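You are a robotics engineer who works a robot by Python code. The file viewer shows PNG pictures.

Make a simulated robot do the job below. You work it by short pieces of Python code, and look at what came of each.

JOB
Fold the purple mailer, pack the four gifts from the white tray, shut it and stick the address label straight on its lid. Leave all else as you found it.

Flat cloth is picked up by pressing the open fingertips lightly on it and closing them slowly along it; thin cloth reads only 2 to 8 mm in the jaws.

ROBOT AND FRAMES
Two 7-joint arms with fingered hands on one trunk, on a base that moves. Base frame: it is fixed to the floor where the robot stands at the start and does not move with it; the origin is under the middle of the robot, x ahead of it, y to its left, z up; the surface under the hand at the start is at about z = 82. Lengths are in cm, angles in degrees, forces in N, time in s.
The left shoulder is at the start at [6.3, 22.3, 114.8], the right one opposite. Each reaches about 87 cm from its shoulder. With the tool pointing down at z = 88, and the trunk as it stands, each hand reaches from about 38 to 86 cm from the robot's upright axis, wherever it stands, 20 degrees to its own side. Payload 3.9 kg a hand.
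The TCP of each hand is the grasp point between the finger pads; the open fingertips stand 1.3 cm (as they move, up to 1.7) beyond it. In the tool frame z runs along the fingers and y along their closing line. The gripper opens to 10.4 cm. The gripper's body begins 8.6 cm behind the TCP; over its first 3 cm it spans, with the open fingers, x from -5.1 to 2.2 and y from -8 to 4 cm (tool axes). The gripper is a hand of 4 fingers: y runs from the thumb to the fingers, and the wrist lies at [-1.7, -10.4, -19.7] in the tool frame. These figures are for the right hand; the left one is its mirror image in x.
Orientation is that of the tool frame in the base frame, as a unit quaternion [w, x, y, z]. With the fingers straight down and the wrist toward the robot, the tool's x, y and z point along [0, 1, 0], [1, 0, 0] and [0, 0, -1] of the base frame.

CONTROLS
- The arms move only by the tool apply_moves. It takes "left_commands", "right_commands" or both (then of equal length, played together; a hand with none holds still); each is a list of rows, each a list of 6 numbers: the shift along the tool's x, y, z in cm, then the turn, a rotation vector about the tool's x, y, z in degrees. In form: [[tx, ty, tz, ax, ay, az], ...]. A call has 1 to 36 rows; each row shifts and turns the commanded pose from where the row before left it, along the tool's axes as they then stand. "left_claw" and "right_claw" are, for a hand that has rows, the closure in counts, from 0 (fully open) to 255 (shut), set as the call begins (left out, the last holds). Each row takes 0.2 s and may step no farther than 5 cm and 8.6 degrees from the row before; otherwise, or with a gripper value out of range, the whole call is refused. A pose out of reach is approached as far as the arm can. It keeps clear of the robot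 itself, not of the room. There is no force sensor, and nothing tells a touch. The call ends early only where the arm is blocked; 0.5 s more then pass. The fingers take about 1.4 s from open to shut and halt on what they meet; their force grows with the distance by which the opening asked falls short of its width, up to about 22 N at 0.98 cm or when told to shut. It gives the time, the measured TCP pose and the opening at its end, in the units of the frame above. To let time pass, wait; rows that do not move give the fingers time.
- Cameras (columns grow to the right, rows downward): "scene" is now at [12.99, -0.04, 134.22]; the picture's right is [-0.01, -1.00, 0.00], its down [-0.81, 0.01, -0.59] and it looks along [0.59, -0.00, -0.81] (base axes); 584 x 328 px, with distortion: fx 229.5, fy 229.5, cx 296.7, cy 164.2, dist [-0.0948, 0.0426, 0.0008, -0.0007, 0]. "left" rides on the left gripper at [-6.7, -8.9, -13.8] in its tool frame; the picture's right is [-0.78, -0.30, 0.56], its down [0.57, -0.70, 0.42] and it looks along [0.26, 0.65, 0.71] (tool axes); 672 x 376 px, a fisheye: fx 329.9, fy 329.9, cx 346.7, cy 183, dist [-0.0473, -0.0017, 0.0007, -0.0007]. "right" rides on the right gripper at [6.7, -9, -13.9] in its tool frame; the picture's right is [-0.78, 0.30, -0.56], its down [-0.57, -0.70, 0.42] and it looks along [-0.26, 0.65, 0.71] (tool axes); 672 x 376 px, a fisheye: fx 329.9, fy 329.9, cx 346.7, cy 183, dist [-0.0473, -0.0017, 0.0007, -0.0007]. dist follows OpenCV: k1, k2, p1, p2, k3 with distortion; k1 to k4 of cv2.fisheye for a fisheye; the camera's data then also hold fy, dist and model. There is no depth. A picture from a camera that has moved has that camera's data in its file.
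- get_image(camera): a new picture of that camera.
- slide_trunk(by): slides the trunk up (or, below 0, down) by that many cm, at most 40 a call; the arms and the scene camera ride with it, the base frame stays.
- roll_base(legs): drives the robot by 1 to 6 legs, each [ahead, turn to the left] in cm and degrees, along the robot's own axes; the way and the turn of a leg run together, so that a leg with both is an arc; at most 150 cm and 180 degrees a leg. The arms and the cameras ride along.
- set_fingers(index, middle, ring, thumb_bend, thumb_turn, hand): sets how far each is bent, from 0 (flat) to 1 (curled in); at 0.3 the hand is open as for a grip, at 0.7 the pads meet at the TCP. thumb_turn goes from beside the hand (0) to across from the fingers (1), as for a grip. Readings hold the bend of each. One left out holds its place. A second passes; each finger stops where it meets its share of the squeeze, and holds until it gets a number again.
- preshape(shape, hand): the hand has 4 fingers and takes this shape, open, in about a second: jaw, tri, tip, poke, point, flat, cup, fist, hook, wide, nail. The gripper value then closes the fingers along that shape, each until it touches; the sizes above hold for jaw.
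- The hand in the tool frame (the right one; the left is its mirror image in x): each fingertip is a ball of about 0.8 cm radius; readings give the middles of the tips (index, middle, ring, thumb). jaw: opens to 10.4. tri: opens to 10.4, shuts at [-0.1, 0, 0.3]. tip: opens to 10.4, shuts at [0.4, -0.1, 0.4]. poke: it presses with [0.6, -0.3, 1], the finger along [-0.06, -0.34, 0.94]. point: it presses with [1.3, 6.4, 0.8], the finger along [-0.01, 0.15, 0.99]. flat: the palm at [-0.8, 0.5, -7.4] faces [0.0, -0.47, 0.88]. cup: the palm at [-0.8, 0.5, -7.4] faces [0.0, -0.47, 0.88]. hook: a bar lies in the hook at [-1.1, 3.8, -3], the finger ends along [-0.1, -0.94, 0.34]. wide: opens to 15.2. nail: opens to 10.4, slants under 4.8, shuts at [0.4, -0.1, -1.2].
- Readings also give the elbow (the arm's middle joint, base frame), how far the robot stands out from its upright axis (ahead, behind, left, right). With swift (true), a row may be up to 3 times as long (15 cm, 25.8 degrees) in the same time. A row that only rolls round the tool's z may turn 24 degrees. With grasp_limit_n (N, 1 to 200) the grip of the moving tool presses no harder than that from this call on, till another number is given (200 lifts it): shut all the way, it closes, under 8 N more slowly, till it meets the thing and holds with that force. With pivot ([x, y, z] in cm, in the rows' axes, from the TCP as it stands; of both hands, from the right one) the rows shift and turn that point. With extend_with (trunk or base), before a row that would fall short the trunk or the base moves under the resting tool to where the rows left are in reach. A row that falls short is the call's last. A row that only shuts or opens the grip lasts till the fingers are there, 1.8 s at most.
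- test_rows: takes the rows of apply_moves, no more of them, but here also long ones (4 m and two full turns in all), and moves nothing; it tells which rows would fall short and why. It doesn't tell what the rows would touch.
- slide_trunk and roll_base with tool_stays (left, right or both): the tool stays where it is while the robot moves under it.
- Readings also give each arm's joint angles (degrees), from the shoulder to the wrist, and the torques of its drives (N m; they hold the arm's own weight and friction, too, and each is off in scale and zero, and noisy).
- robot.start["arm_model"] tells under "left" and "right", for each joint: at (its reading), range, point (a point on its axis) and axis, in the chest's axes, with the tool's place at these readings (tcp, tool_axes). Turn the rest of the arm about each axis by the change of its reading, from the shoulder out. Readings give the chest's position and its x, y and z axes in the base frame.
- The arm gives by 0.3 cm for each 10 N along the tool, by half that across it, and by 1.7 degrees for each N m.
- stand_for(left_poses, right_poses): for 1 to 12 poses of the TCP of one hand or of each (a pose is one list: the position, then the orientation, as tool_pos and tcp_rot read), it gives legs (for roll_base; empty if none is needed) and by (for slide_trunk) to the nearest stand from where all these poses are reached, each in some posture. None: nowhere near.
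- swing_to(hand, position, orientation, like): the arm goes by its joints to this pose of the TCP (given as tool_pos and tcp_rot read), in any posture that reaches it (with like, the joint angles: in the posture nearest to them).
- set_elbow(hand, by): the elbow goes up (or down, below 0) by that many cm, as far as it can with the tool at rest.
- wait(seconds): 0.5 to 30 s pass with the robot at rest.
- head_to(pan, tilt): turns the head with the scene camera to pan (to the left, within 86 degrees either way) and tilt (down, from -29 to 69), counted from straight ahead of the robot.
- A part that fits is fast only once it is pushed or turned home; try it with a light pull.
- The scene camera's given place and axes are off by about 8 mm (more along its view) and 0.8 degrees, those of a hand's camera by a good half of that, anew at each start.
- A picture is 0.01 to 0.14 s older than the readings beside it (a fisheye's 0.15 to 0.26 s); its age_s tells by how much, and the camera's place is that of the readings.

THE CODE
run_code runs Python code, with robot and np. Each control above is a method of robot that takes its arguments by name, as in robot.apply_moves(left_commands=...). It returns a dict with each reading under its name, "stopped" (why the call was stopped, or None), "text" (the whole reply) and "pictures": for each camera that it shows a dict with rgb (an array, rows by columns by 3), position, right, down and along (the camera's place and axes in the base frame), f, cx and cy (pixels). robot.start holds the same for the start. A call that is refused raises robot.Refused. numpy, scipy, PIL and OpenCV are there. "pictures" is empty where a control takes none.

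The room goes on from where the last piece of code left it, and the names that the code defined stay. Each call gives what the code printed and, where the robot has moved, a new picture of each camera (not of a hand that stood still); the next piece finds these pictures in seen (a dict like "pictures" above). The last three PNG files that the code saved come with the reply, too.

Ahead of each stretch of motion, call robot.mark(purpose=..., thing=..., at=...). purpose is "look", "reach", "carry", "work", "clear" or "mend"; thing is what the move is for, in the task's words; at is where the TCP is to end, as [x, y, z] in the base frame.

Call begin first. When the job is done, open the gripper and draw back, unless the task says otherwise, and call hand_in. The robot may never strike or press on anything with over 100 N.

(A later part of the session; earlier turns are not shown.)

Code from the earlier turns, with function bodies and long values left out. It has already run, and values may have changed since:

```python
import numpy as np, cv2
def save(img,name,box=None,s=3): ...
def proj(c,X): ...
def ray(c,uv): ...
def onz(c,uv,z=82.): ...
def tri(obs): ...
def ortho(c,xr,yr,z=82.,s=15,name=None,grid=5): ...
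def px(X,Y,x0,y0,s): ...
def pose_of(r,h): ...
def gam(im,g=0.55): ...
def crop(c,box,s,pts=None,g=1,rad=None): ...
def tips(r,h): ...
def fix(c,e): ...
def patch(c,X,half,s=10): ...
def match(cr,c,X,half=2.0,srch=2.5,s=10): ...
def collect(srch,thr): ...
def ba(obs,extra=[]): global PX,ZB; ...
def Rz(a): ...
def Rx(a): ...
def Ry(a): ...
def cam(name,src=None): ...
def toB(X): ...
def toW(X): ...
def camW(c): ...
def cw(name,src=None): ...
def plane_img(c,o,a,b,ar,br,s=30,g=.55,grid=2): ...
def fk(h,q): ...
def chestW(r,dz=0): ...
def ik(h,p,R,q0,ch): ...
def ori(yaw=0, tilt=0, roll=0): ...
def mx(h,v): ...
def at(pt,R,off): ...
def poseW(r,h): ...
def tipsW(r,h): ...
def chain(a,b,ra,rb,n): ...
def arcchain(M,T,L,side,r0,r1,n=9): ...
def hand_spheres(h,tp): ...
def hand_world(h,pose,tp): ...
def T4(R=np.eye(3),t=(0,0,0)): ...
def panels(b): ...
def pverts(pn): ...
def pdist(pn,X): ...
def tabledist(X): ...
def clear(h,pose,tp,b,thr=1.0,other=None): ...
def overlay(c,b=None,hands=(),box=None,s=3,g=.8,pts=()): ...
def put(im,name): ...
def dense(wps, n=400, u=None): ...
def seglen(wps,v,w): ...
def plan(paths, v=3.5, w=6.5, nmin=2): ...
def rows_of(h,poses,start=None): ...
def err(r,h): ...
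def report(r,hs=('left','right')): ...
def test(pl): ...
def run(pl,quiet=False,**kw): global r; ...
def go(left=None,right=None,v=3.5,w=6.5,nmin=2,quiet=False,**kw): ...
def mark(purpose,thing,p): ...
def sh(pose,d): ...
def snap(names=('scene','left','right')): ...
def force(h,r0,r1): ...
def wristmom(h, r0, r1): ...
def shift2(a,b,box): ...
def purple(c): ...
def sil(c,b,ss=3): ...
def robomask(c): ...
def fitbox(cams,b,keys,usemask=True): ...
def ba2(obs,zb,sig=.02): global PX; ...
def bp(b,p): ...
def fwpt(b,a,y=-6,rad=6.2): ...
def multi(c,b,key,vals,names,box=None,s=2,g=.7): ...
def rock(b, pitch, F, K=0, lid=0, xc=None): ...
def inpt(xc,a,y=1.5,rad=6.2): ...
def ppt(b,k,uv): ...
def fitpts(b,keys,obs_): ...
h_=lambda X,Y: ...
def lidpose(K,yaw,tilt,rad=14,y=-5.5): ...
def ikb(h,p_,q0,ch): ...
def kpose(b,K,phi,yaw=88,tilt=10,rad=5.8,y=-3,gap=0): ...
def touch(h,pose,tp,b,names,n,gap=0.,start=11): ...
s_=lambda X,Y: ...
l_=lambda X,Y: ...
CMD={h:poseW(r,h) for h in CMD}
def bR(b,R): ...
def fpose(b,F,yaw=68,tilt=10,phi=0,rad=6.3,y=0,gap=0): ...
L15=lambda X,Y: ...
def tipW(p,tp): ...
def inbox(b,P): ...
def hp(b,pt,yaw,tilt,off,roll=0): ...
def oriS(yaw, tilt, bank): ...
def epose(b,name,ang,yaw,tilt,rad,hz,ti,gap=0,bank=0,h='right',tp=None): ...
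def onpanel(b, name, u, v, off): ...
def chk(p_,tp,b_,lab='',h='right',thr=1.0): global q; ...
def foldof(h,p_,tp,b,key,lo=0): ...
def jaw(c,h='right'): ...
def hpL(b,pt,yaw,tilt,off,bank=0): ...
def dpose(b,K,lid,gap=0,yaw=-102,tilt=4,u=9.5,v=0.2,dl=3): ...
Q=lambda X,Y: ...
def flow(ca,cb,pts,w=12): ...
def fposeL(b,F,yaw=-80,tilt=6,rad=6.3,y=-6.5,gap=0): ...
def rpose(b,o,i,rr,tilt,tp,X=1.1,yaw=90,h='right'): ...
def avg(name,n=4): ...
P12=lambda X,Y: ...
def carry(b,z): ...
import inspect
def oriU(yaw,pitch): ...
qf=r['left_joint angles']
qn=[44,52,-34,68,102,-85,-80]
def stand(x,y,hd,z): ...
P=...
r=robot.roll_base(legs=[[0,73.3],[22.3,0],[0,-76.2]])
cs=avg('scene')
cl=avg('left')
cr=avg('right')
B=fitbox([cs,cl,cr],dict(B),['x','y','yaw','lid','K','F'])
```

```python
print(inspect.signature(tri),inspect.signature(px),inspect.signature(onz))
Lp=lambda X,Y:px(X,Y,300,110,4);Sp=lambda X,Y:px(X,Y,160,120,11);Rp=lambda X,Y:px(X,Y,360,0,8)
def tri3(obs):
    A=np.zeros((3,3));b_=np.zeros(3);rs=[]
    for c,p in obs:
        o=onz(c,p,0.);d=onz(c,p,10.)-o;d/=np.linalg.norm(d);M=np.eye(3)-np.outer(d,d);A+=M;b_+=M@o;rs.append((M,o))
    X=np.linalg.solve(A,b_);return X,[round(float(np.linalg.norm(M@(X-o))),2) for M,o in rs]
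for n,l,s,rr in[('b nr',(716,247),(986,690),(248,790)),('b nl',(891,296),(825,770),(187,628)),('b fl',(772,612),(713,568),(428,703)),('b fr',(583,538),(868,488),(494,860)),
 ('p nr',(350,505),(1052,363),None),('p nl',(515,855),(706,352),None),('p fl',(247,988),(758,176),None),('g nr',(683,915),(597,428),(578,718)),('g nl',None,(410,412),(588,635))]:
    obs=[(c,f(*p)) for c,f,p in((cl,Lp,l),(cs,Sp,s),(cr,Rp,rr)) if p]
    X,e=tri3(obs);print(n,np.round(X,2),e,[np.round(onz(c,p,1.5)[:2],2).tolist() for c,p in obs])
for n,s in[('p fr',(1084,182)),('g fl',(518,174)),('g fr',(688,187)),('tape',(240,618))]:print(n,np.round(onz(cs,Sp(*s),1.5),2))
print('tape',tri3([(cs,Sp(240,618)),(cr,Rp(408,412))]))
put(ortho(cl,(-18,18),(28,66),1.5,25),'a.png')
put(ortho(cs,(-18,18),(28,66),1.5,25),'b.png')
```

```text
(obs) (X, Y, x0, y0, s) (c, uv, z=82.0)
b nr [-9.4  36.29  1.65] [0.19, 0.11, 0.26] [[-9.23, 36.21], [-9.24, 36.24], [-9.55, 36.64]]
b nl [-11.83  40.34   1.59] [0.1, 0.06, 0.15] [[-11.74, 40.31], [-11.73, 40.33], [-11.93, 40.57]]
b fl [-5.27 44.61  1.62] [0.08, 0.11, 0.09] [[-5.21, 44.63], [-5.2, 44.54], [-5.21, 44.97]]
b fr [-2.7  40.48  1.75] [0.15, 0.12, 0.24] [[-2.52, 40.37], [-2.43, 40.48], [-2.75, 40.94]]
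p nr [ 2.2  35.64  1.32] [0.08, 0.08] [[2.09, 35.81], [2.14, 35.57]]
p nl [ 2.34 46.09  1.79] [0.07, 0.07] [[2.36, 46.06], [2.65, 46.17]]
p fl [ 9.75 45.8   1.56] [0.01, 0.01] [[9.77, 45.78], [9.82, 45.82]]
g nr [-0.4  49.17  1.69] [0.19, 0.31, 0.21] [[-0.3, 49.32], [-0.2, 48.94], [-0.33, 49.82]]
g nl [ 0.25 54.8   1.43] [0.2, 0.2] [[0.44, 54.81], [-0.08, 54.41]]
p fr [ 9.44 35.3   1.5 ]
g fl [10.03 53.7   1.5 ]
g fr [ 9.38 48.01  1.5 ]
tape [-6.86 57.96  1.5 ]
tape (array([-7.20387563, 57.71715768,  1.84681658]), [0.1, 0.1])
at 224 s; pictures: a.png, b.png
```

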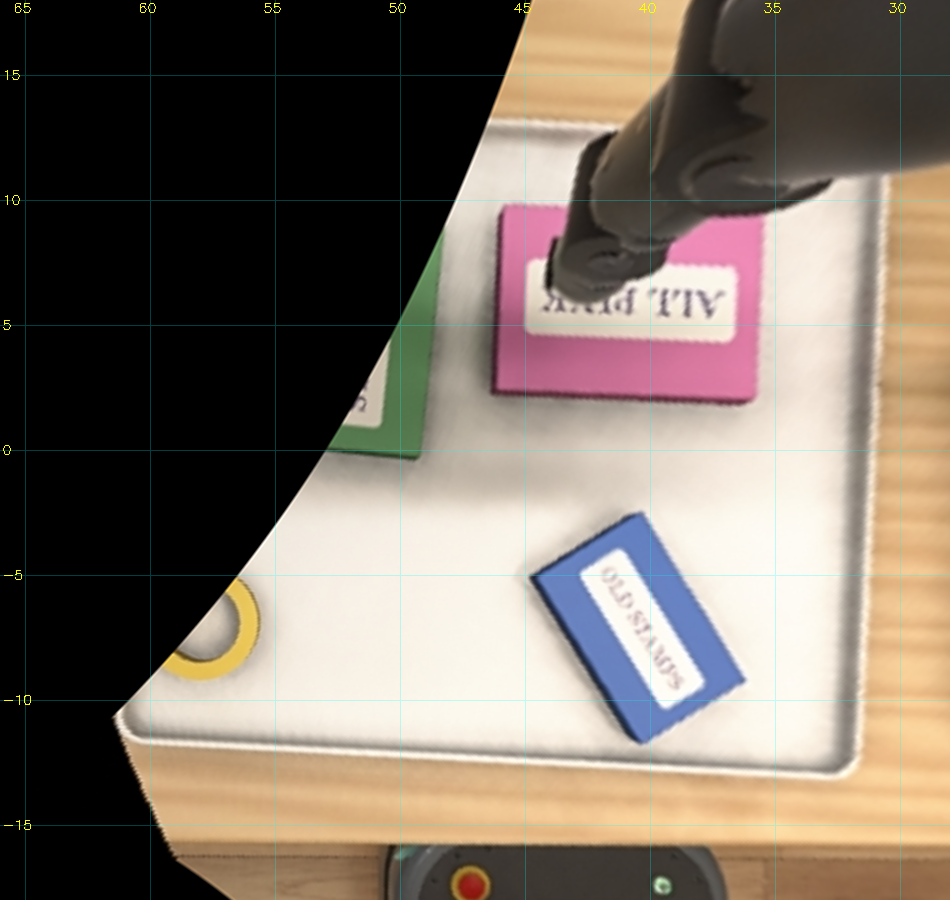

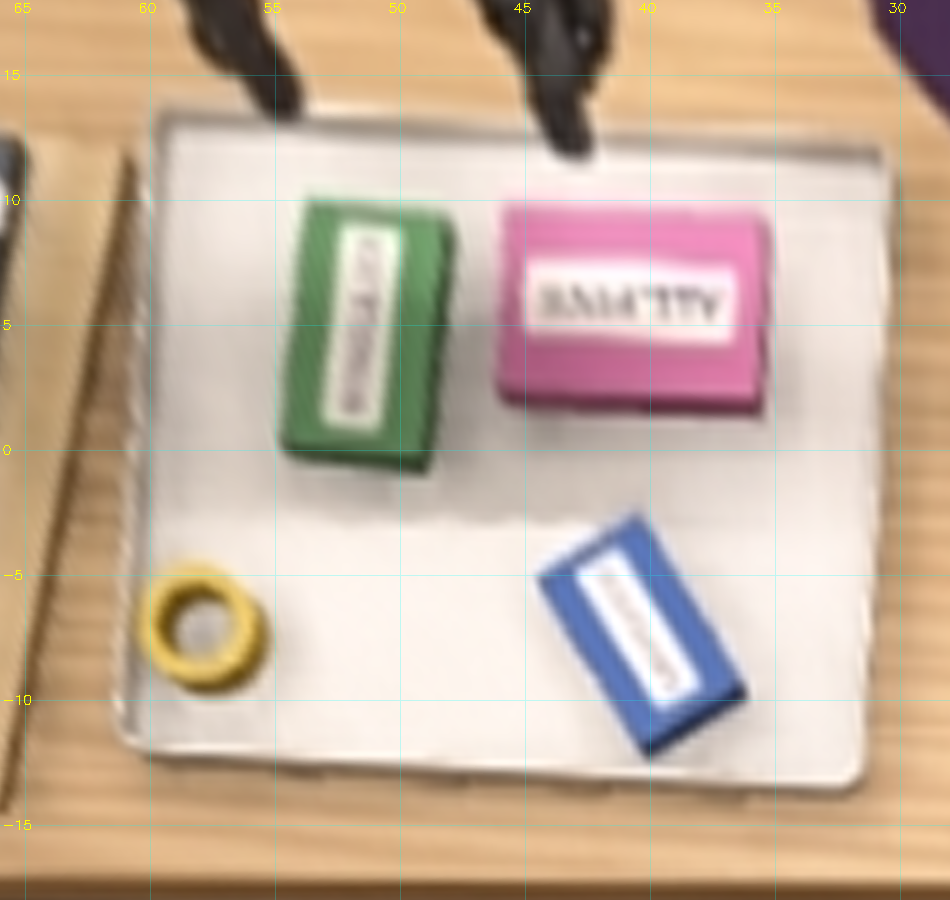

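```python
for tp,bt in[((248,790),(222,822)),((187,628),(163,655))]:
    T=onz(cr,Rp(*tp),1.62)
    zs=np.linspace(-.5,1.5,201);d=[np.linalg.norm(onz(cr,Rp(*bt),z)[:2]-T[:2]) for z in zs];print('blue bottom',zs[np.argmin(d)],min(d))
T=onz(cs,Sp(1052,363),1.6);d=[np.linalg.norm(onz(cs,Sp(1052,387),z)[:2]-T[:2]) for z in zs];print('pink bottom',zs[np.argmin(d)])
T=onz(cs,Sp(597,428),1.6);d=[np.linalg.norm(onz(cs,Sp(595,450),z)[:2]-T[:2]) for z in zs];print('green bottom',zs[np.argmin(d)])
for c in(0,30,50,70,90,110,130,150):print(c,np.round(jaw(c,'left'),2).tolist())
def yawpose(x,y,z,yaw,t=0): return (np.array([x,y,z],float),ori(yaw,t))
pl=plan({'left':[yawpose(5.9,41,8,-30),yawpose(5.9,40.7,5,-1.7),yawpose(5.9,40.7,1.6,-1.7)]},v=3,w=8)
t=test(pl)
ch=chestW(r);q=r['left_joint angles'];print(q)
for p_ in pl['left']:
    x=ik('left',*p_,q,ch);q=x[0];print(np.round(q).astype(int),round(x[1],2))
```

```text
blue bottom 0.6000000000000001 0.1376870072071767
blue bottom 0.69 0.06203248170161019
pink bottom 0.49
green bottom 0.74
0 [[-1.2, 5.9, 0.3], [1.1, 6.0, 0.4], [3.5, 6.0, 0.0], [-0.0, -6.0, 0.1]]
30 [[-1.14, 5.33, 0.49], [1.1, 5.42, 0.58], [3.44, 5.42, 0.18], [-0.0, -5.43, 0.31]]
50 [[-1.1, 4.95, 0.6], [1.1, 5.03, 0.68], [3.4, 5.03, 0.28], [-0.0, -5.05, 0.42]]
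70 [[-1.06, 4.56, 0.68], [1.1, 4.63, 0.75], [3.36, 4.63, 0.35], [-0.0, -4.66, 0.5]]
90 [[-1.02, 4.17, 0.73], [1.1, 4.23, 0.8], [3.32, 4.23, 0.4], [-0.0, -4.27, 0.57]]
110 [[-0.98, 3.77, 0.77], [1.1, 3.83, 0.83], [3.28, 3.83, 0.43], [-0.0, -3.87, 0.62]]
130 [[-0.95, 3.37, 0.79], [1.1, 3.42, 0.84], [3.25, 3.42, 0.44], [-0.0, -3.47, 0.64]]
150 [[-0.91, 2.97, 0.78], [1.1, 3.01, 0.82], [3.21, 3.01, 0.42], [-0.0, -3.07, 0.64]]
17 rows: every row is in reach
left fingertips at the last pose, as now bent (base frame): [[69.1, -0.7, 83.3], [69.6, 1.5, 83.3], [70.1, 3.7, 83.6], [60.4, 2.3, 83.4]]
[44.2, 52.4, -33.8, 67.9, -77.7, 85.2, 99.6]
[ 46  56 -41  69 -72  79 101] 0.0
[ 47  58 -45  71 -70  73 107] 0.0
[ 48  60 -48  72 -70  67 112] 0.0
[ 48  61 -51  73 -70  61 118] 0.0
[ 50  62 -55  75 -70  55 124] 0.0
[ 53  64 -61  77 -70  49 131] 0.0
[ 59  67 -73  79 -67  41 138] 0.0
[ 71  69 -91  81 -59  31 143] 0.0
[  84   67 -112   83  -50   20  146] 0.0
[  94   64 -128   86  -39   11  148] 0.0
[ 102   59 -141   91  -19    2  140] 0.0
[  95   63 -129  102   33  -18   89] 0.0
[  79   66 -108  105   38  -34   80] 0.0
[ 70  65 -97 105  36 -43  82] 0.0
[ 65  64 -92 104  34 -46  82] 0.0
[ 60  61 -88 101  31 -46  81] 0.0
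[ 56  60 -86  99  30 -46  80] 0.0
at 224 s; pictures: scene
```

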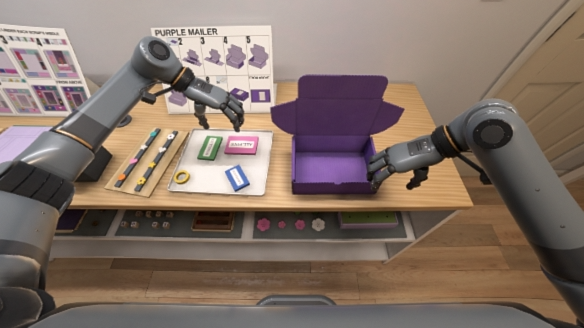

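```python
G={'pink':(5.92,40.75,-1.7,7.4,10.35),'green':(4.8,51.45,-96.5,5.65,9.8),'blue':(-7.25,40.4,-57.4,4.8,7.85),'tape':(-7.0,57.8,0,4.6,4.6)}
g=G['pink']
mark('reach','pink gift',np.array([g[0],g[1],1.6]))
pl=plan({'left':[yawpose(4.8,41.3,9,-35),yawpose(g[0],g[1],4.6,g[2])]},v=3,w=7.5)
r=run(pl,left_claw=32)
cl=avg('left');cs=avg('scene')
def gpts(g,z=1.6):
    return [np.array([g[0],g[1],z])+Rz(g[2])@np.array([a*g[3]/2,b_*g[4]/2,0]) for a,b_ in((1,1),(1,-1),(-1,-1),(-1,1))]
put(crop(cl,(200,80,560,376),4,pts=gpts(g)),'a.png')
```

```text
left tcp [ 5.81 40.75  4.51] err [-0.11  0.   -0.09] [0.1 0.1 0.3] w 9.12 bend [0.35, 0.35, 0.35, 0.35, 0.98]
   tips [[11.08, 39.41, 4.14], [11.15, 41.72, 4.07], [11.14, 44.03, 4.38], [0.26, 40.89, 4.24]]
   q [93.3, 57.8, -129.6, 102.1, 30.2, -31.5, 109.0] tq [18.01, 6.06, 7.28, -3.01, -0.66, -0.33, 0.1] elb [-24.  60.  47.]
at 229 s; pictures: scene, left, a.png
```

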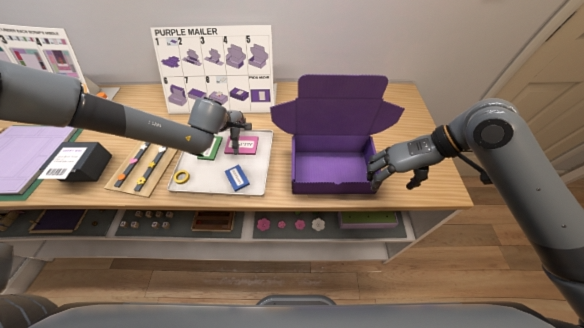

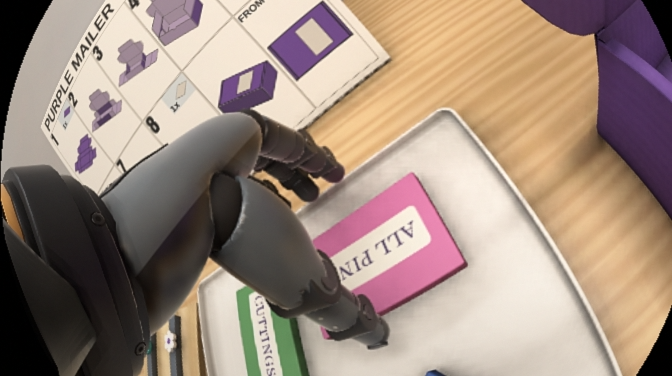

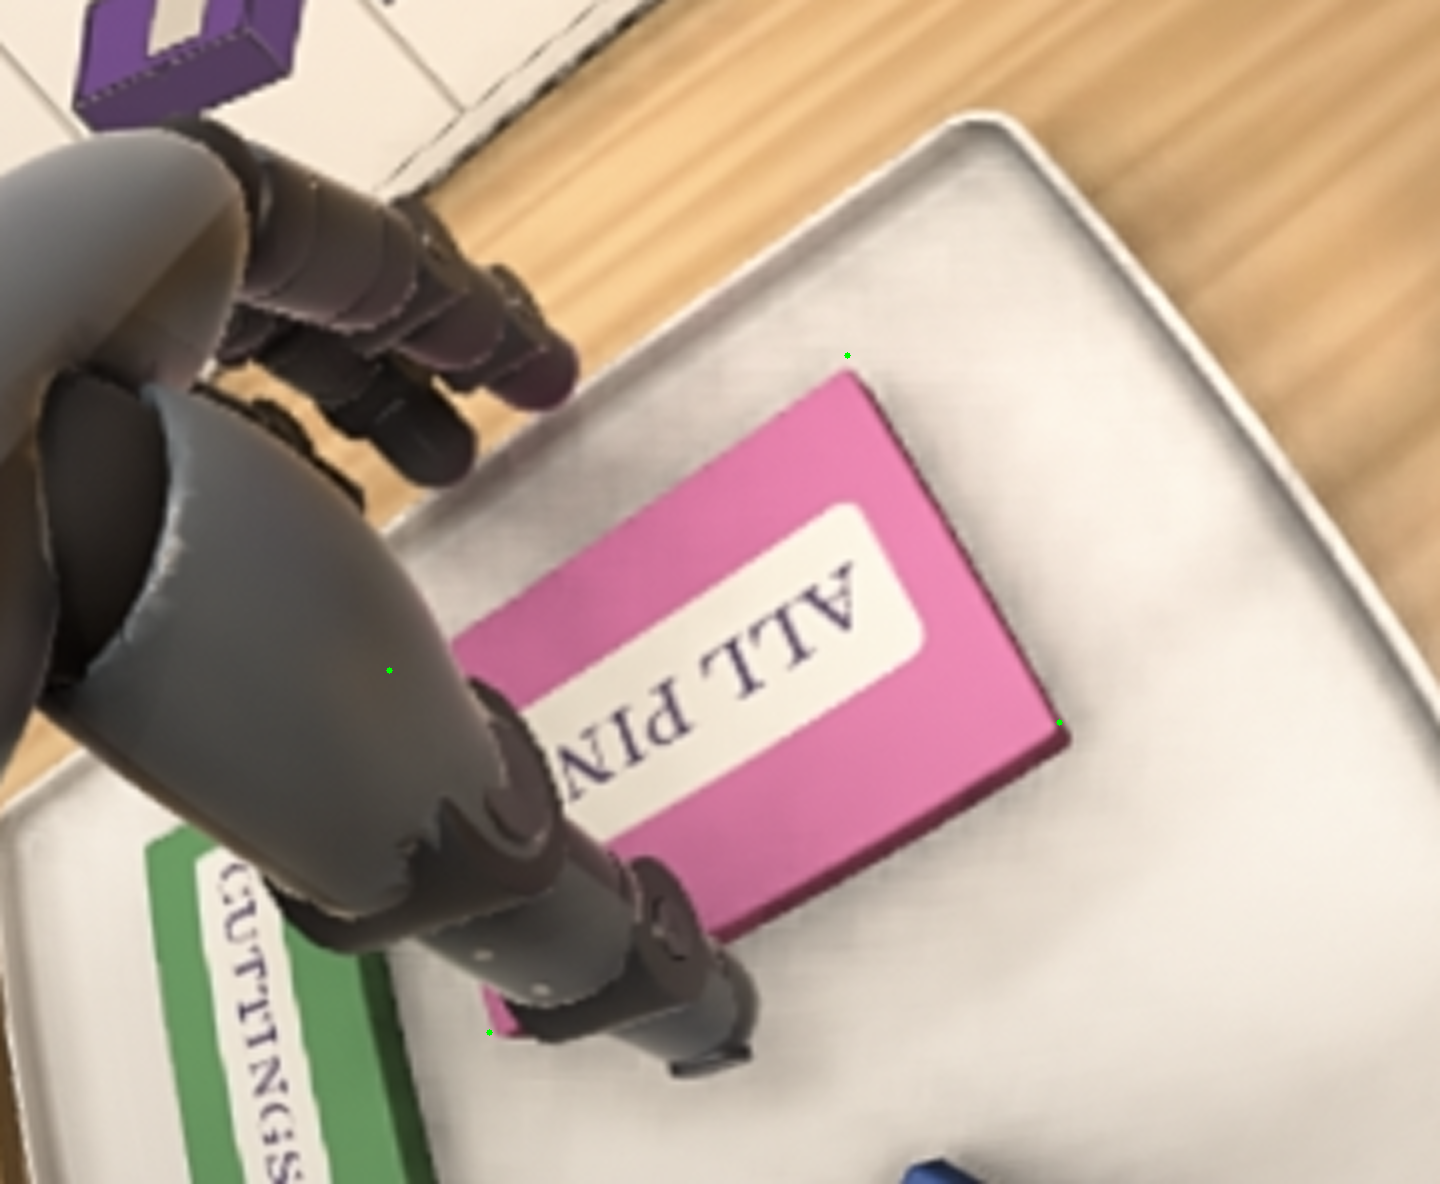

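```python
r0=r
r=go(left=[yawpose(g[0],g[1],1.5,g[2])],v=1.5,w=5)
r=run({'left':[CMD['left']]},left_claw=255,grasp_limit_n=10)
cl=avg('left')
put(crop(cl,(200,80,560,376),4,pts=gpts(g)),'a.png')
```

```text
left tcp [ 6.   40.84  1.65] err [0.08 0.09 0.15] [ 0.3 -0.2  0. ] w 9.11 bend [0.35, 0.35, 0.35, 0.35, 0.98]
   tips [[11.27, 39.48, 1.3], [11.34, 41.78, 1.25], [11.35, 44.09, 1.56], [0.45, 41.0, 1.35]]
   q [86.2, 56.2, -125.3, 97.9, 26.3, -32.1, 109.3] tq [16.07, 5.91, 6.26, -2.43, -0.37, -0.18, 0.08] elb [-24.  60.  44.]
left tcp [ 6.16 40.78  1.55] err [0.24 0.03 0.05] [ 0.3 -0.2  0.1] w 7.47 bend [0.42, 0.4, 0.41, 0.41, 0.99]
   tips [[10.52, 39.52, 1.13], [10.83, 41.75, 1.13], [10.72, 43.94, 1.45], [1.56, 40.94, 1.28]]
   q [86.1, 56.1, -125.3, 97.8, 26.3, -32.1, 109.3] tq [16.06, 6.68, 5.72, -0.95, -0.27, -0.11, 0.06] elb [-24.  60.  44.]
at 231 s; pictures: scene, left, a.png
```

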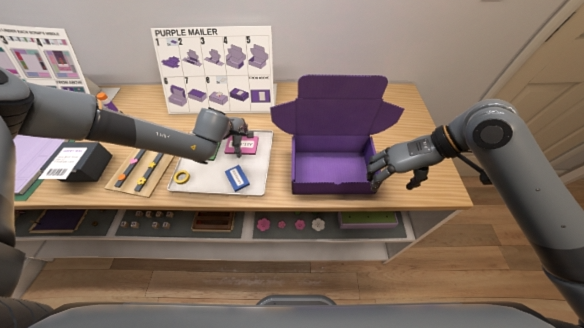

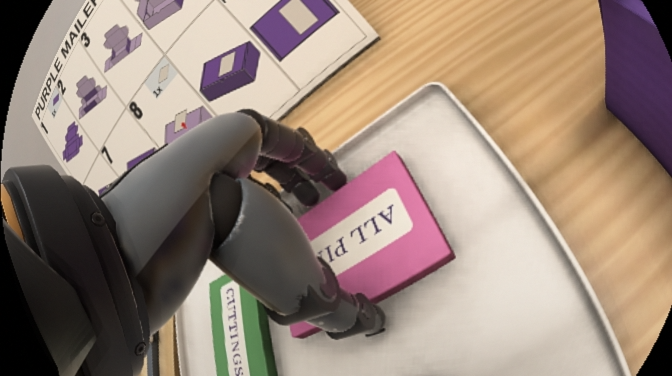

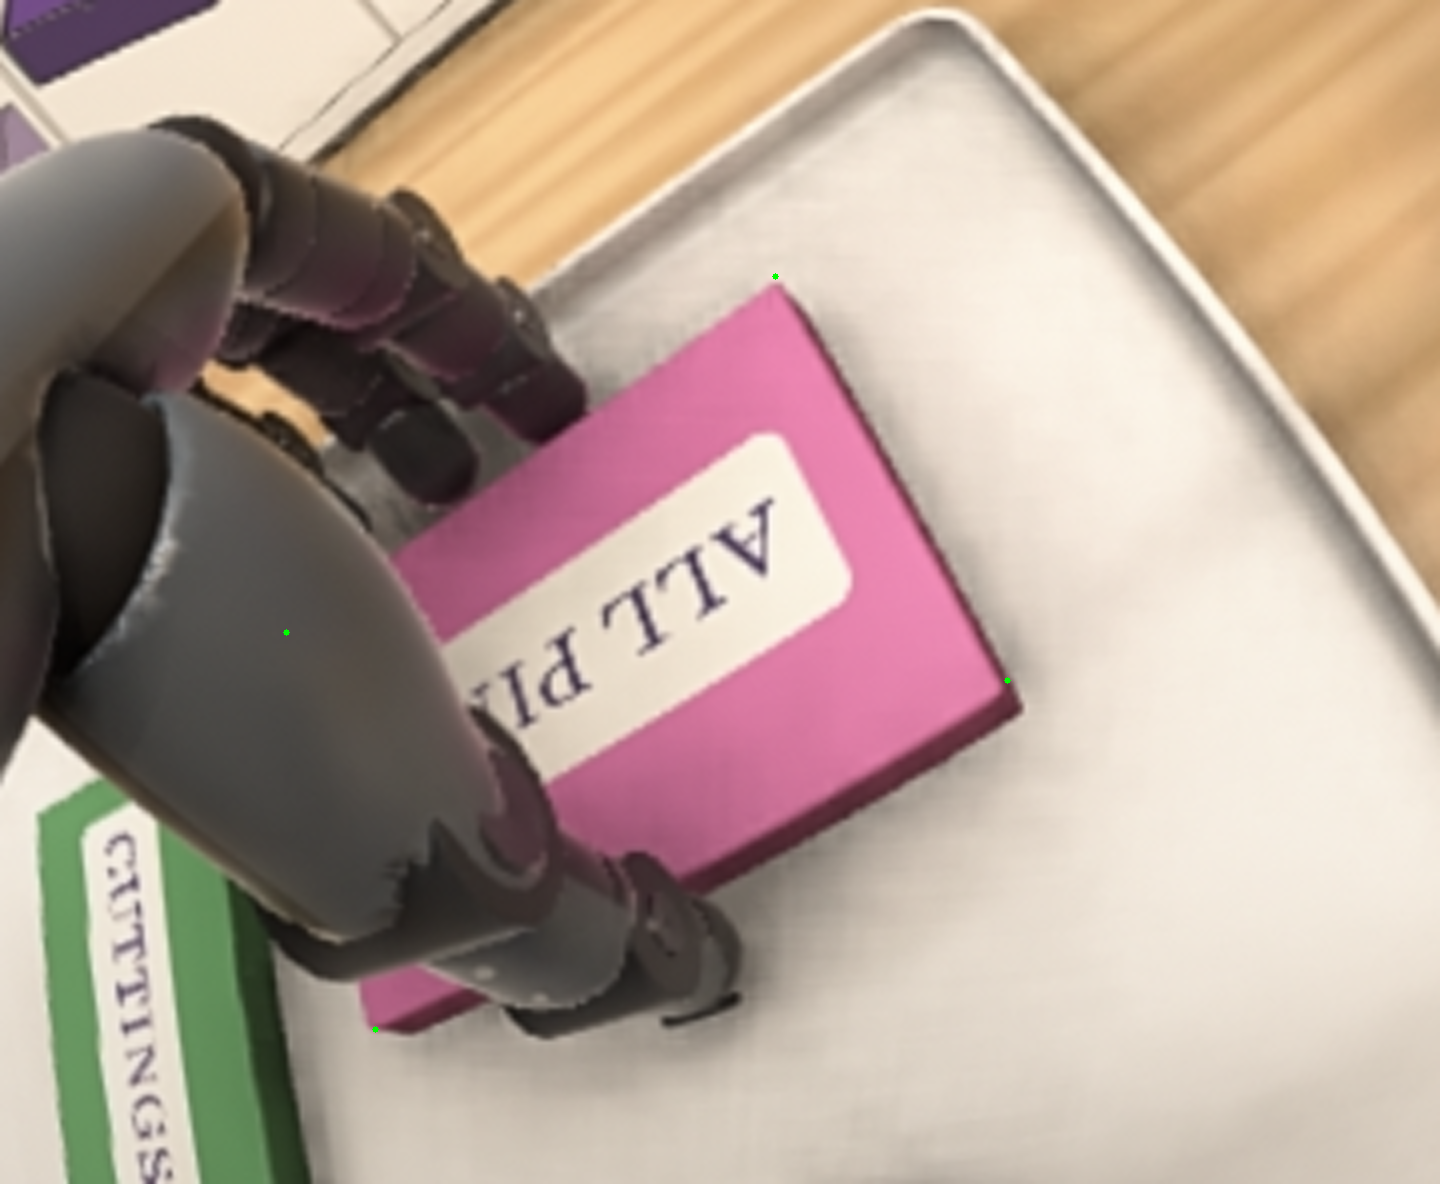

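```python
ch=chestW(r);q=r['left_joint angles']
tp=np.array(r['left_fingertips'])
PP=bp(B,(0.0,-4.0,1.45))
way=[yawpose(5.6,40.7,4.5,-1.7),yawpose(0.5,39,10.5,-18),yawpose(-5,30,12.3,-50),yawpose(-5.6,17,12.3,-80),yawpose(PP[0]-.5,PP[1]+.8,10.2,-90.4),yawpose(PP[0],PP[1],5.5,-90.4),yawpose(*PP,-90.4)]
pl=plan({'left':way},v=3.2,w=7.5)
for p_ in pl['left']:
    x=ik('left',*p_,q,ch);q=x[0]
    print(np.round(p_[0],1),np.round(q).astype(int),round(x[1],2),clear('left',p_,tp,B,1.5))
t=test(pl)
print(clear('left',way[-1],jaw(40,'left')-[0,0,.3],B,1.5))
print('green',clear('left',yawpose(*bp(B,(0,5.2,1.45)),-90.4),jaw(85,'left')-[0,0,.3],B,1.5))
```

```text
[ 5.8 40.7  3.1] [  74   62 -106  101   32  -40   92] 0.0 []
[ 5.  40.6  6. ] [ 70  66 -97 106  35 -44  84] 0.0 []
[ 2.8 40.   8.7] [ 68  71 -92 114  37 -44  76] 0.0 []
[ 0.6 39.1 10.5] [ 66  75 -89 119  40 -42  66] 0.0 []
[-1.  37.8 11.1] [ 65  76 -86 122  43 -41  59] 0.0 []
[-2.6 35.9 11.7] [ 64  76 -85 124  47 -40  51] 0.0 []
[-3.9 33.6 12.1] [ 64  75 -83 126  51 -39  43] 0.0 []
[-4.8 31.1 12.3] [ 65  72 -82 126  56 -39  35] 0.0 ['dl-ring 1.2']
[-5.1 28.6 12.3] [ 66  68 -81 124  61 -39  26] 0.0 []
[-5.3 25.5 12.3] [ 67  63 -80 121  68 -40  16] 0.0 []
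[-5.5 22.3 12.3] [ 68  57 -78 117  75 -42   6] 0.0 []
[-5.6 19.  12.3] [ 69  51 -77 112  80 -44  -2] 0.0 []
[-5.6 15.8 12.3] [ 70  45 -76 107  83 -46  -8] 0.0 []
[-5.4 12.1 11.8] [ 71  37 -75 100  86 -48 -13] 0.0 []
[-5.1  9.  10.9] [ 71  30 -74  93  87 -50 -18] 0.0 ['tuck-wrist 0.8']
[-4.8  7.6  9.5] [ 70  26 -74  89  86 -50 -20] 0.0 ['tuck-wrist 0.5']
[-4.4  7.1  6.2] [ 68  23 -75  84  85 -48 -23] 0.0 ['lid-wrist 1.4', 'tuck-wrist 0.6', 'ir-middle 1.2']
[-4.4  7.1  3. ] [ 65  21 -75  80  84 -47 -26] 0.0 ['lid-wrist 0.9', 'tuck-wrist 0.9', 'eKr-middle 1.3', 'ir-middle 1.0']
[-4.4  7.1  1.4] [ 63  19 -75  78  83 -46 -27] 0.0 ['base-middletip 0.1', 'lid-wrist 1.1', 'tuck-wrist 1.4', 'eKr-middle 1.3', 'ir-middle 1.0', 'table-middletip 0.3']
19 rows: every row is in reach
left fingertips at the last pose, as now bent (base frame): [[47.0, -34.1, 83.1], [49.2, -34.7, 83.1], [51.3, -35.0, 83.4], [49.7, -25.5, 83.2]]
['base-middletip 0.2', 'lid-wrist 1.1', 'tuck-wrist 1.4', 'eFr-index 1.5', 'eKr-middle 1.1', 'or-middle 1.4', 'ir-middle 0.7', 'table-middletip 0.4']
green ['base-middletip 0.0', 'eFl-thumb 0.5', 'eKl-thumb 0.7', 'dl-wrist 1.2', 'ol-thumb 0.7', 'il-thumb 0.0', 'table-middletip 0.2']
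at 231 s; pictures: scene
```

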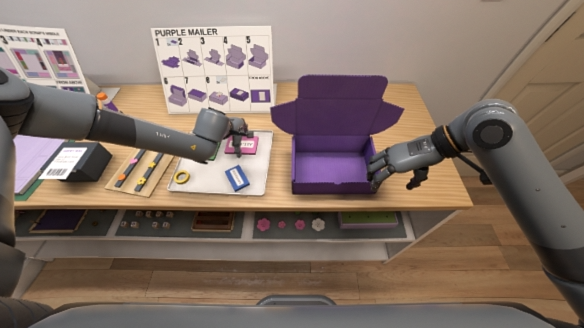

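```python
PP=bp(B,(-0.2,-4.2,1.5))
way=[yawpose(5.4,40.7,4.5,-1.7),yawpose(-0.3,39.3,10.3,-18),yawpose(-6.2,30,12.0,-50),yawpose(-6.8,17,12.0,-80),yawpose(PP[0]-1.3,PP[1]+.9,10.0,-89),yawpose(PP[0]-.6,PP[1]+.15,5.5,-90),yawpose(*PP,-90.2)]
pl=plan({'left':way},v=3.0,w=7.5)
mark('carry','pink gift',PP)
r=run(pl)
cl=avg('left')
put(crop(cl,(200,40,600,376),3,g=.8),'a.png')
```

```text
left tcp [-4.75  6.67  2.47] err [-0.12 -0.2   0.97] [-1.3 -0.1  0.3] w 5.09 bend [0.5, 0.53, 0.47, 0.5, 1.0]
   tips [[-5.75, 3.24, 2.2], [-3.6, 3.52, 2.24], [-1.51, 2.87, 2.56], [-4.71, 10.0, 2.11]]
   q [99.9, 11.6, -135.4, 72.8, 32.6, 21.2, 70.7] tq [10.92, 4.61, -1.04, -1.81, -0.91, -1.37, -0.28] elb [-19.  38.  44.]
at 236 s; pictures: scene, left, a.png
```

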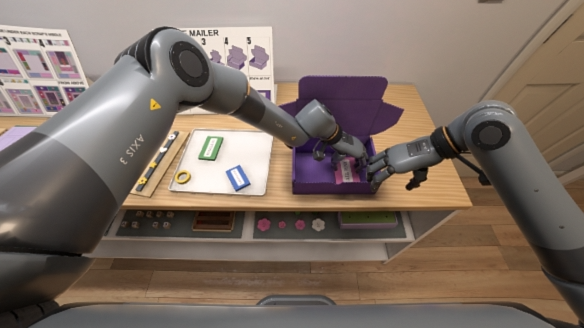

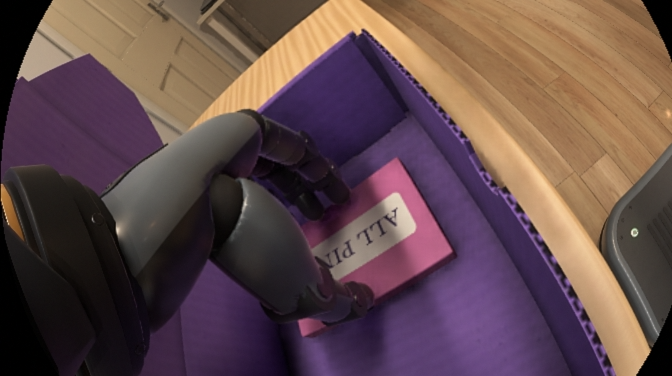

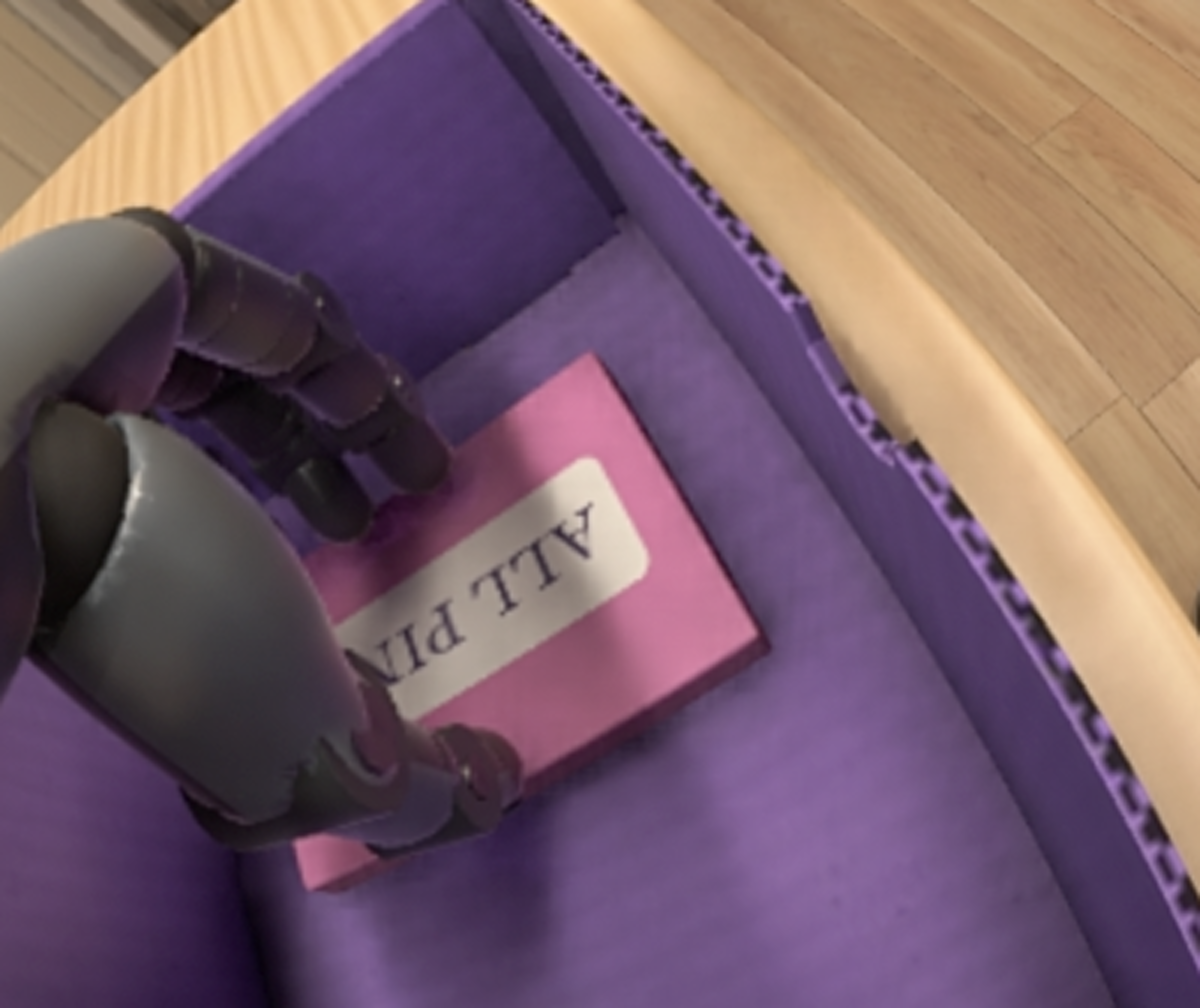

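```python
cs=avg('scene');cr=avg('right')
B2=fitbox([cs,cl,cr],dict(B),['x','y','yaw','lid'])
print(B2)
Lp=lambda X,Y:px(X,Y,200,40,3)
for p_ in[(590,352),(757,628),(305,885)]:print(np.round(inbox(B2,onz(cl,Lp(*p_),1.35)),2))
print(np.round(inbox(B2,onz(cl,Lp(770,650),0.3)),2))
put(overlay(cs,B2,box=(260,60,420,210),s=6),'a.png')
g=G['green']
p0=CMD['left'][0]
way=[yawpose(p0[0]-.3,p0[1],5.5,-90),yawpose(p0[0]-1.5,p0[1]+1.5,10.3,-90),yawpose(-6.8,18,11.3,-90),yawpose(-5.5,33,11,-92),yawpose(1,46,8,-95),yawpose(g[0],g[1],4.2,g[2],-1)]
pl=plan({'left':way},v=4,w=7.5)
ch=chestW(r);q=r['left_joint angles'];tp=jaw(75,'left')-[0,0,.3]
for p_ in pl['left']:
    x=ik('left',*p_,q,ch);q=x[0]
    print(np.round(p_[0],1),np.round(q).astype(int),round(x[1],2),clear('left',p_,tp,B2,1.5))
t=test(pl)
```

```text
{'x': -4.49, 'y': 11.08, 'yaw': -0.05, 'F': 85.89, 'K': 84.23, 'lid': 12.53, 'ol': 90, 'eKr': 90, 'eKl': 90, 'eFr': 90, 'eFl': 90, 'ir': 180, 'or': 90, 'dl': 0, 'il': 180}
[[-5.26 -8.14  1.35]]
[[-5.43 -0.88  1.35]]
[[ 4.9  -0.74  1.35]]
[[-5.33 -0.81  0.3 ]]
[-4.7  6.9  3.4] [  93   17 -125   67   -3   24   96] 0.0 ['lid-wrist 1.2', 'tuck-wrist 1.2', 'eKr-middle 1.2', 'or-middle 1.5', 'ir-middle 0.8']
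[-5.3  7.1  7.3] [  92   22 -115   69  -24   28  112] 0.0 ['tuck-wrist 1.3', 'ir-middle 1.5']
[-6.2  8.5 10.3] [  93   28 -110   75  -35   30  120] 0.0 []
[-6.5 11.6 10.9] [  90   35 -106   80  -41   32  122] 0.0 []
[-6.8 15.9 11.3] [  87   43 -103   85  -46   34  122] 0.0 []
[-6.8 19.8 11.3] [  84   49 -100   89  -49   37  120] 0.0 []
[-6.6 23.6 11.3] [ 79  55 -97  90 -50  40 116] 0.0 []
[-6.2 27.4 11.2] [ 75  60 -93  91 -51  43 112] 0.0 []
[-5.8 31.1 11.1] [ 71  64 -90  91 -51  47 107] 0.0 []
[-5.1 34.7 10.9] [ 68  67 -87  89 -50  51 102] 0.0 []
[-3.7 38.1 10.4] [ 65  67 -84  84 -48  55  96] 0.0 []
[-1.9 41.4  9.5] [ 63  66 -82  77 -47  60  90] 0.0 []
[ 0.1 44.6  8.5] [ 62  64 -81  68 -45  65  84] 0.0 []
[ 2.  47.5  7.3] [ 61  60 -81  58 -44  69  77] 0.0 []
[ 3.8 50.2  5.3] [ 61  54 -83  44 -42  74  70] 0.0 []
[ 4.8 51.4  4.2] [ 61  50 -84  35 -41  77  66] 0.0 []
16 rows: every row is in reach
left fingertips at the last pose, as now bent (base frame): [[63.8, 9.1, 85.8], [65.9, 8.8, 85.9], [67.8, 7.5, 86.2], [66.8, 15.3, 86.1]]
at 236 s; pictures: scene, a.png
```

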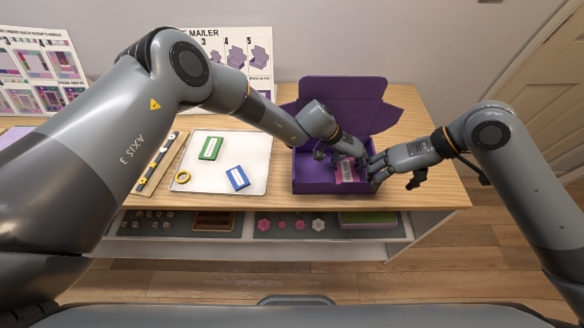

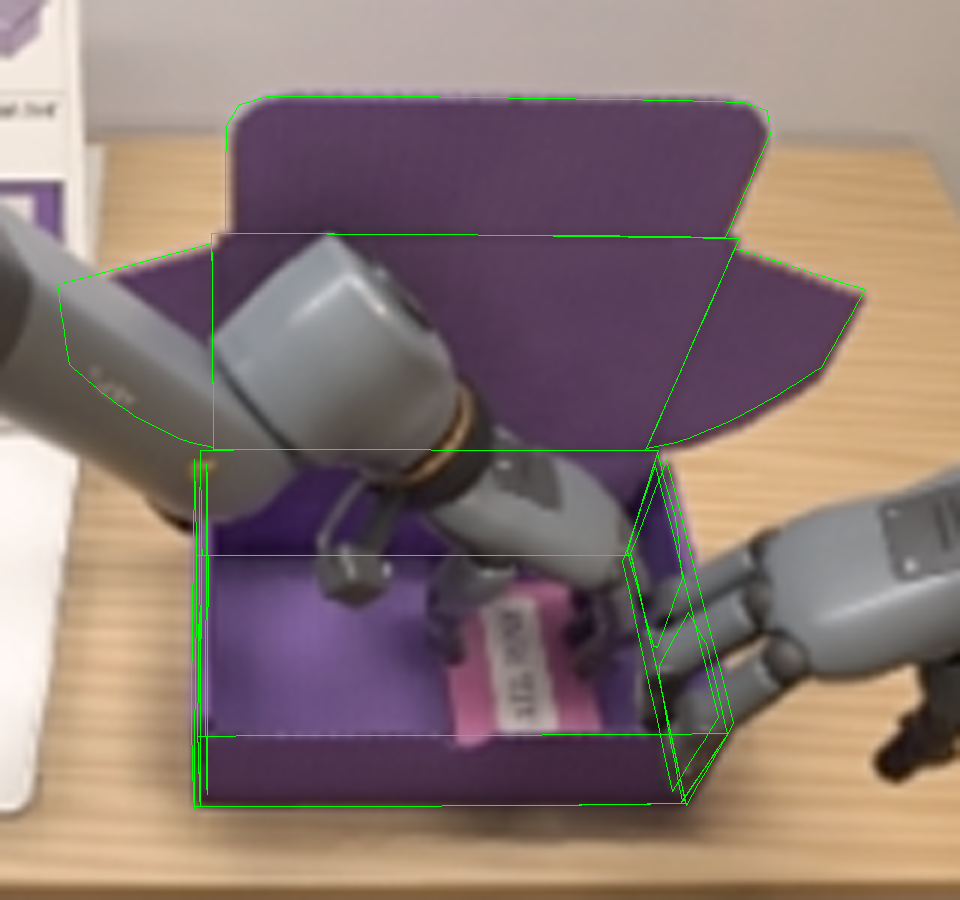

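```python
B=B2
way[-1]=yawpose(g[0],g[1],4.2,g[2],1)
pl=plan({'left':way},v=4,w=7.5)
mark('reach','green gift',np.array([g[0],g[1],1.4]))
r=run(pl,left_claw=78)
cl=avg('left');cs=avg('scene')
put(crop(cl,(200,80,560,376),4,pts=gpts(g,1.5)),'a.png')
```

```text
left tcp [ 4.79 51.85  4.4 ] err [-0.01  0.4   0.2 ] [0.1 0.2 0.3] w 7.21 bend [0.42, 0.42, 0.43, 0.43, 0.99]
   tips [[3.17, 47.69, 4.07], [5.37, 47.32, 4.07], [7.61, 47.14, 4.45], [5.22, 56.31, 4.09]]
   q [75.7, 51.3, -125.1, 42.3, -3.1, 70.9, 55.7] tq [20.84, 9.26, 4.54, -5.48, 1.06, 0.3, 0.11] elb [-23.  60.  39.]
at 240 s; pictures: scene, left, a.png
```

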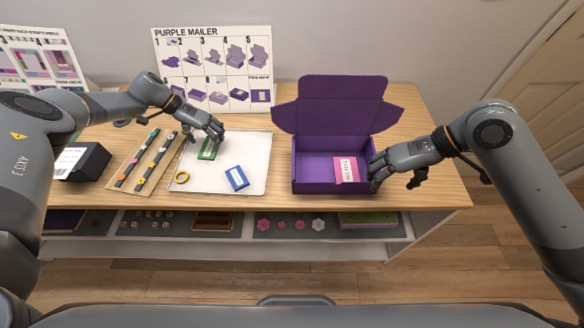

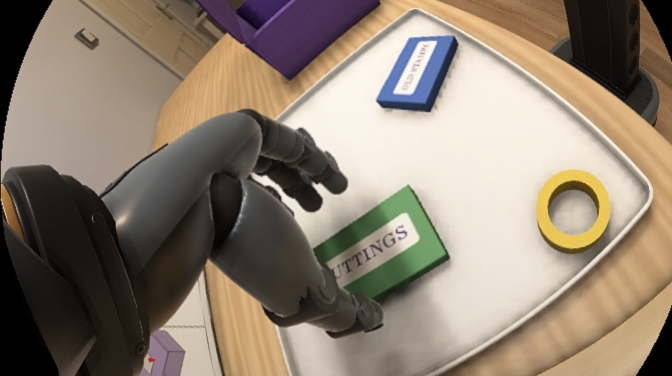

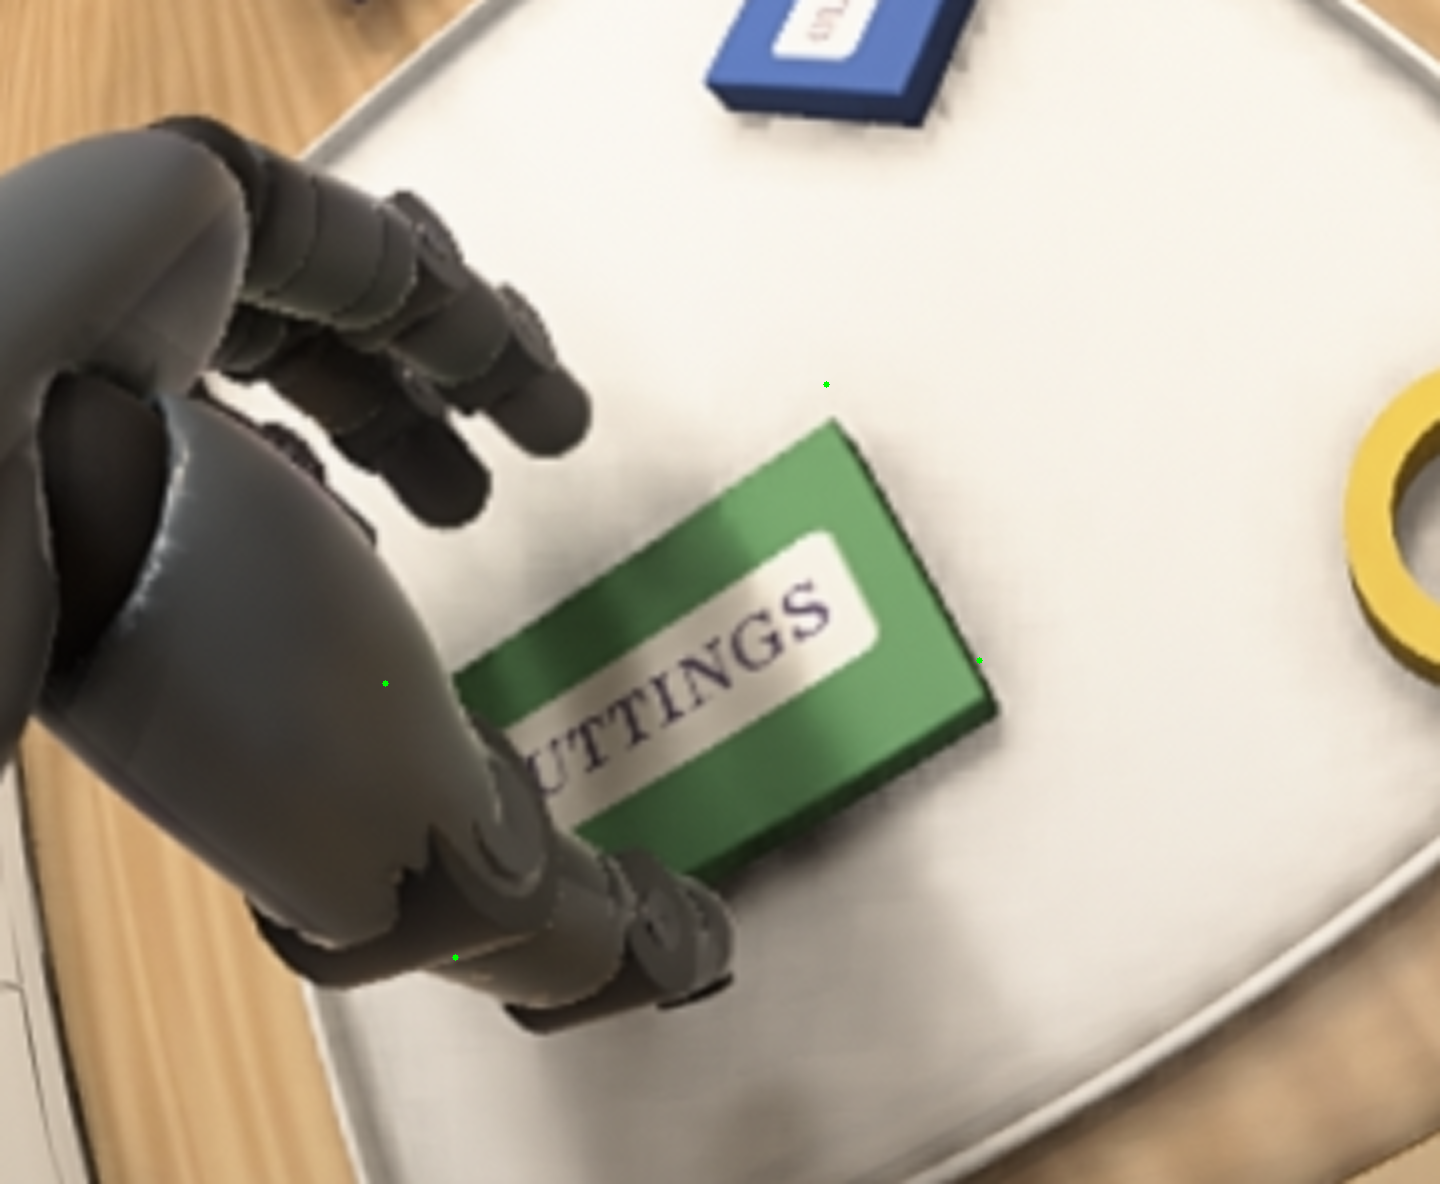

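```python
Lp=lambda X,Y:px(X,Y,200,80,4)
for z in(1.3,1.5):print([np.round(onz(cl,Lp(*p_),z)[:2],2).tolist() for p_ in[(833,420),(984,693),(455,680),(690,876),(705,80),(905,92)]])
print('bottoms',[[np.round(onz(cl,Lp(*p_),z)[:2],2).tolist() for z in(.2,.4)] for p_ in[(1000,712),(722,110),(922,126)]])
put(ortho(cl,(-18,14),(32,66),1.5,28),'a.png')
put(crop(cl,(520,150,660,280),7),'b.png')
clG=cl
```

```text
[[-0.11, 49.71], [0.48, 55.18], [8.04, 48.91], [5.66, 54.74], [-2.43, 40.81], [-5.03, 44.97]]
[[-0.12, 49.86], [0.46, 55.27], [7.93, 49.07], [5.58, 54.84], [-2.42, 41.06], [-4.98, 45.18]]
bottoms [[[0.54, 55.12], [0.53, 55.21]], [[-2.32, 40.6], [-2.3, 40.84]], [[-4.98, 44.87], [-4.93, 45.06]]]
at 240 s; pictures: a.png, b.png
```

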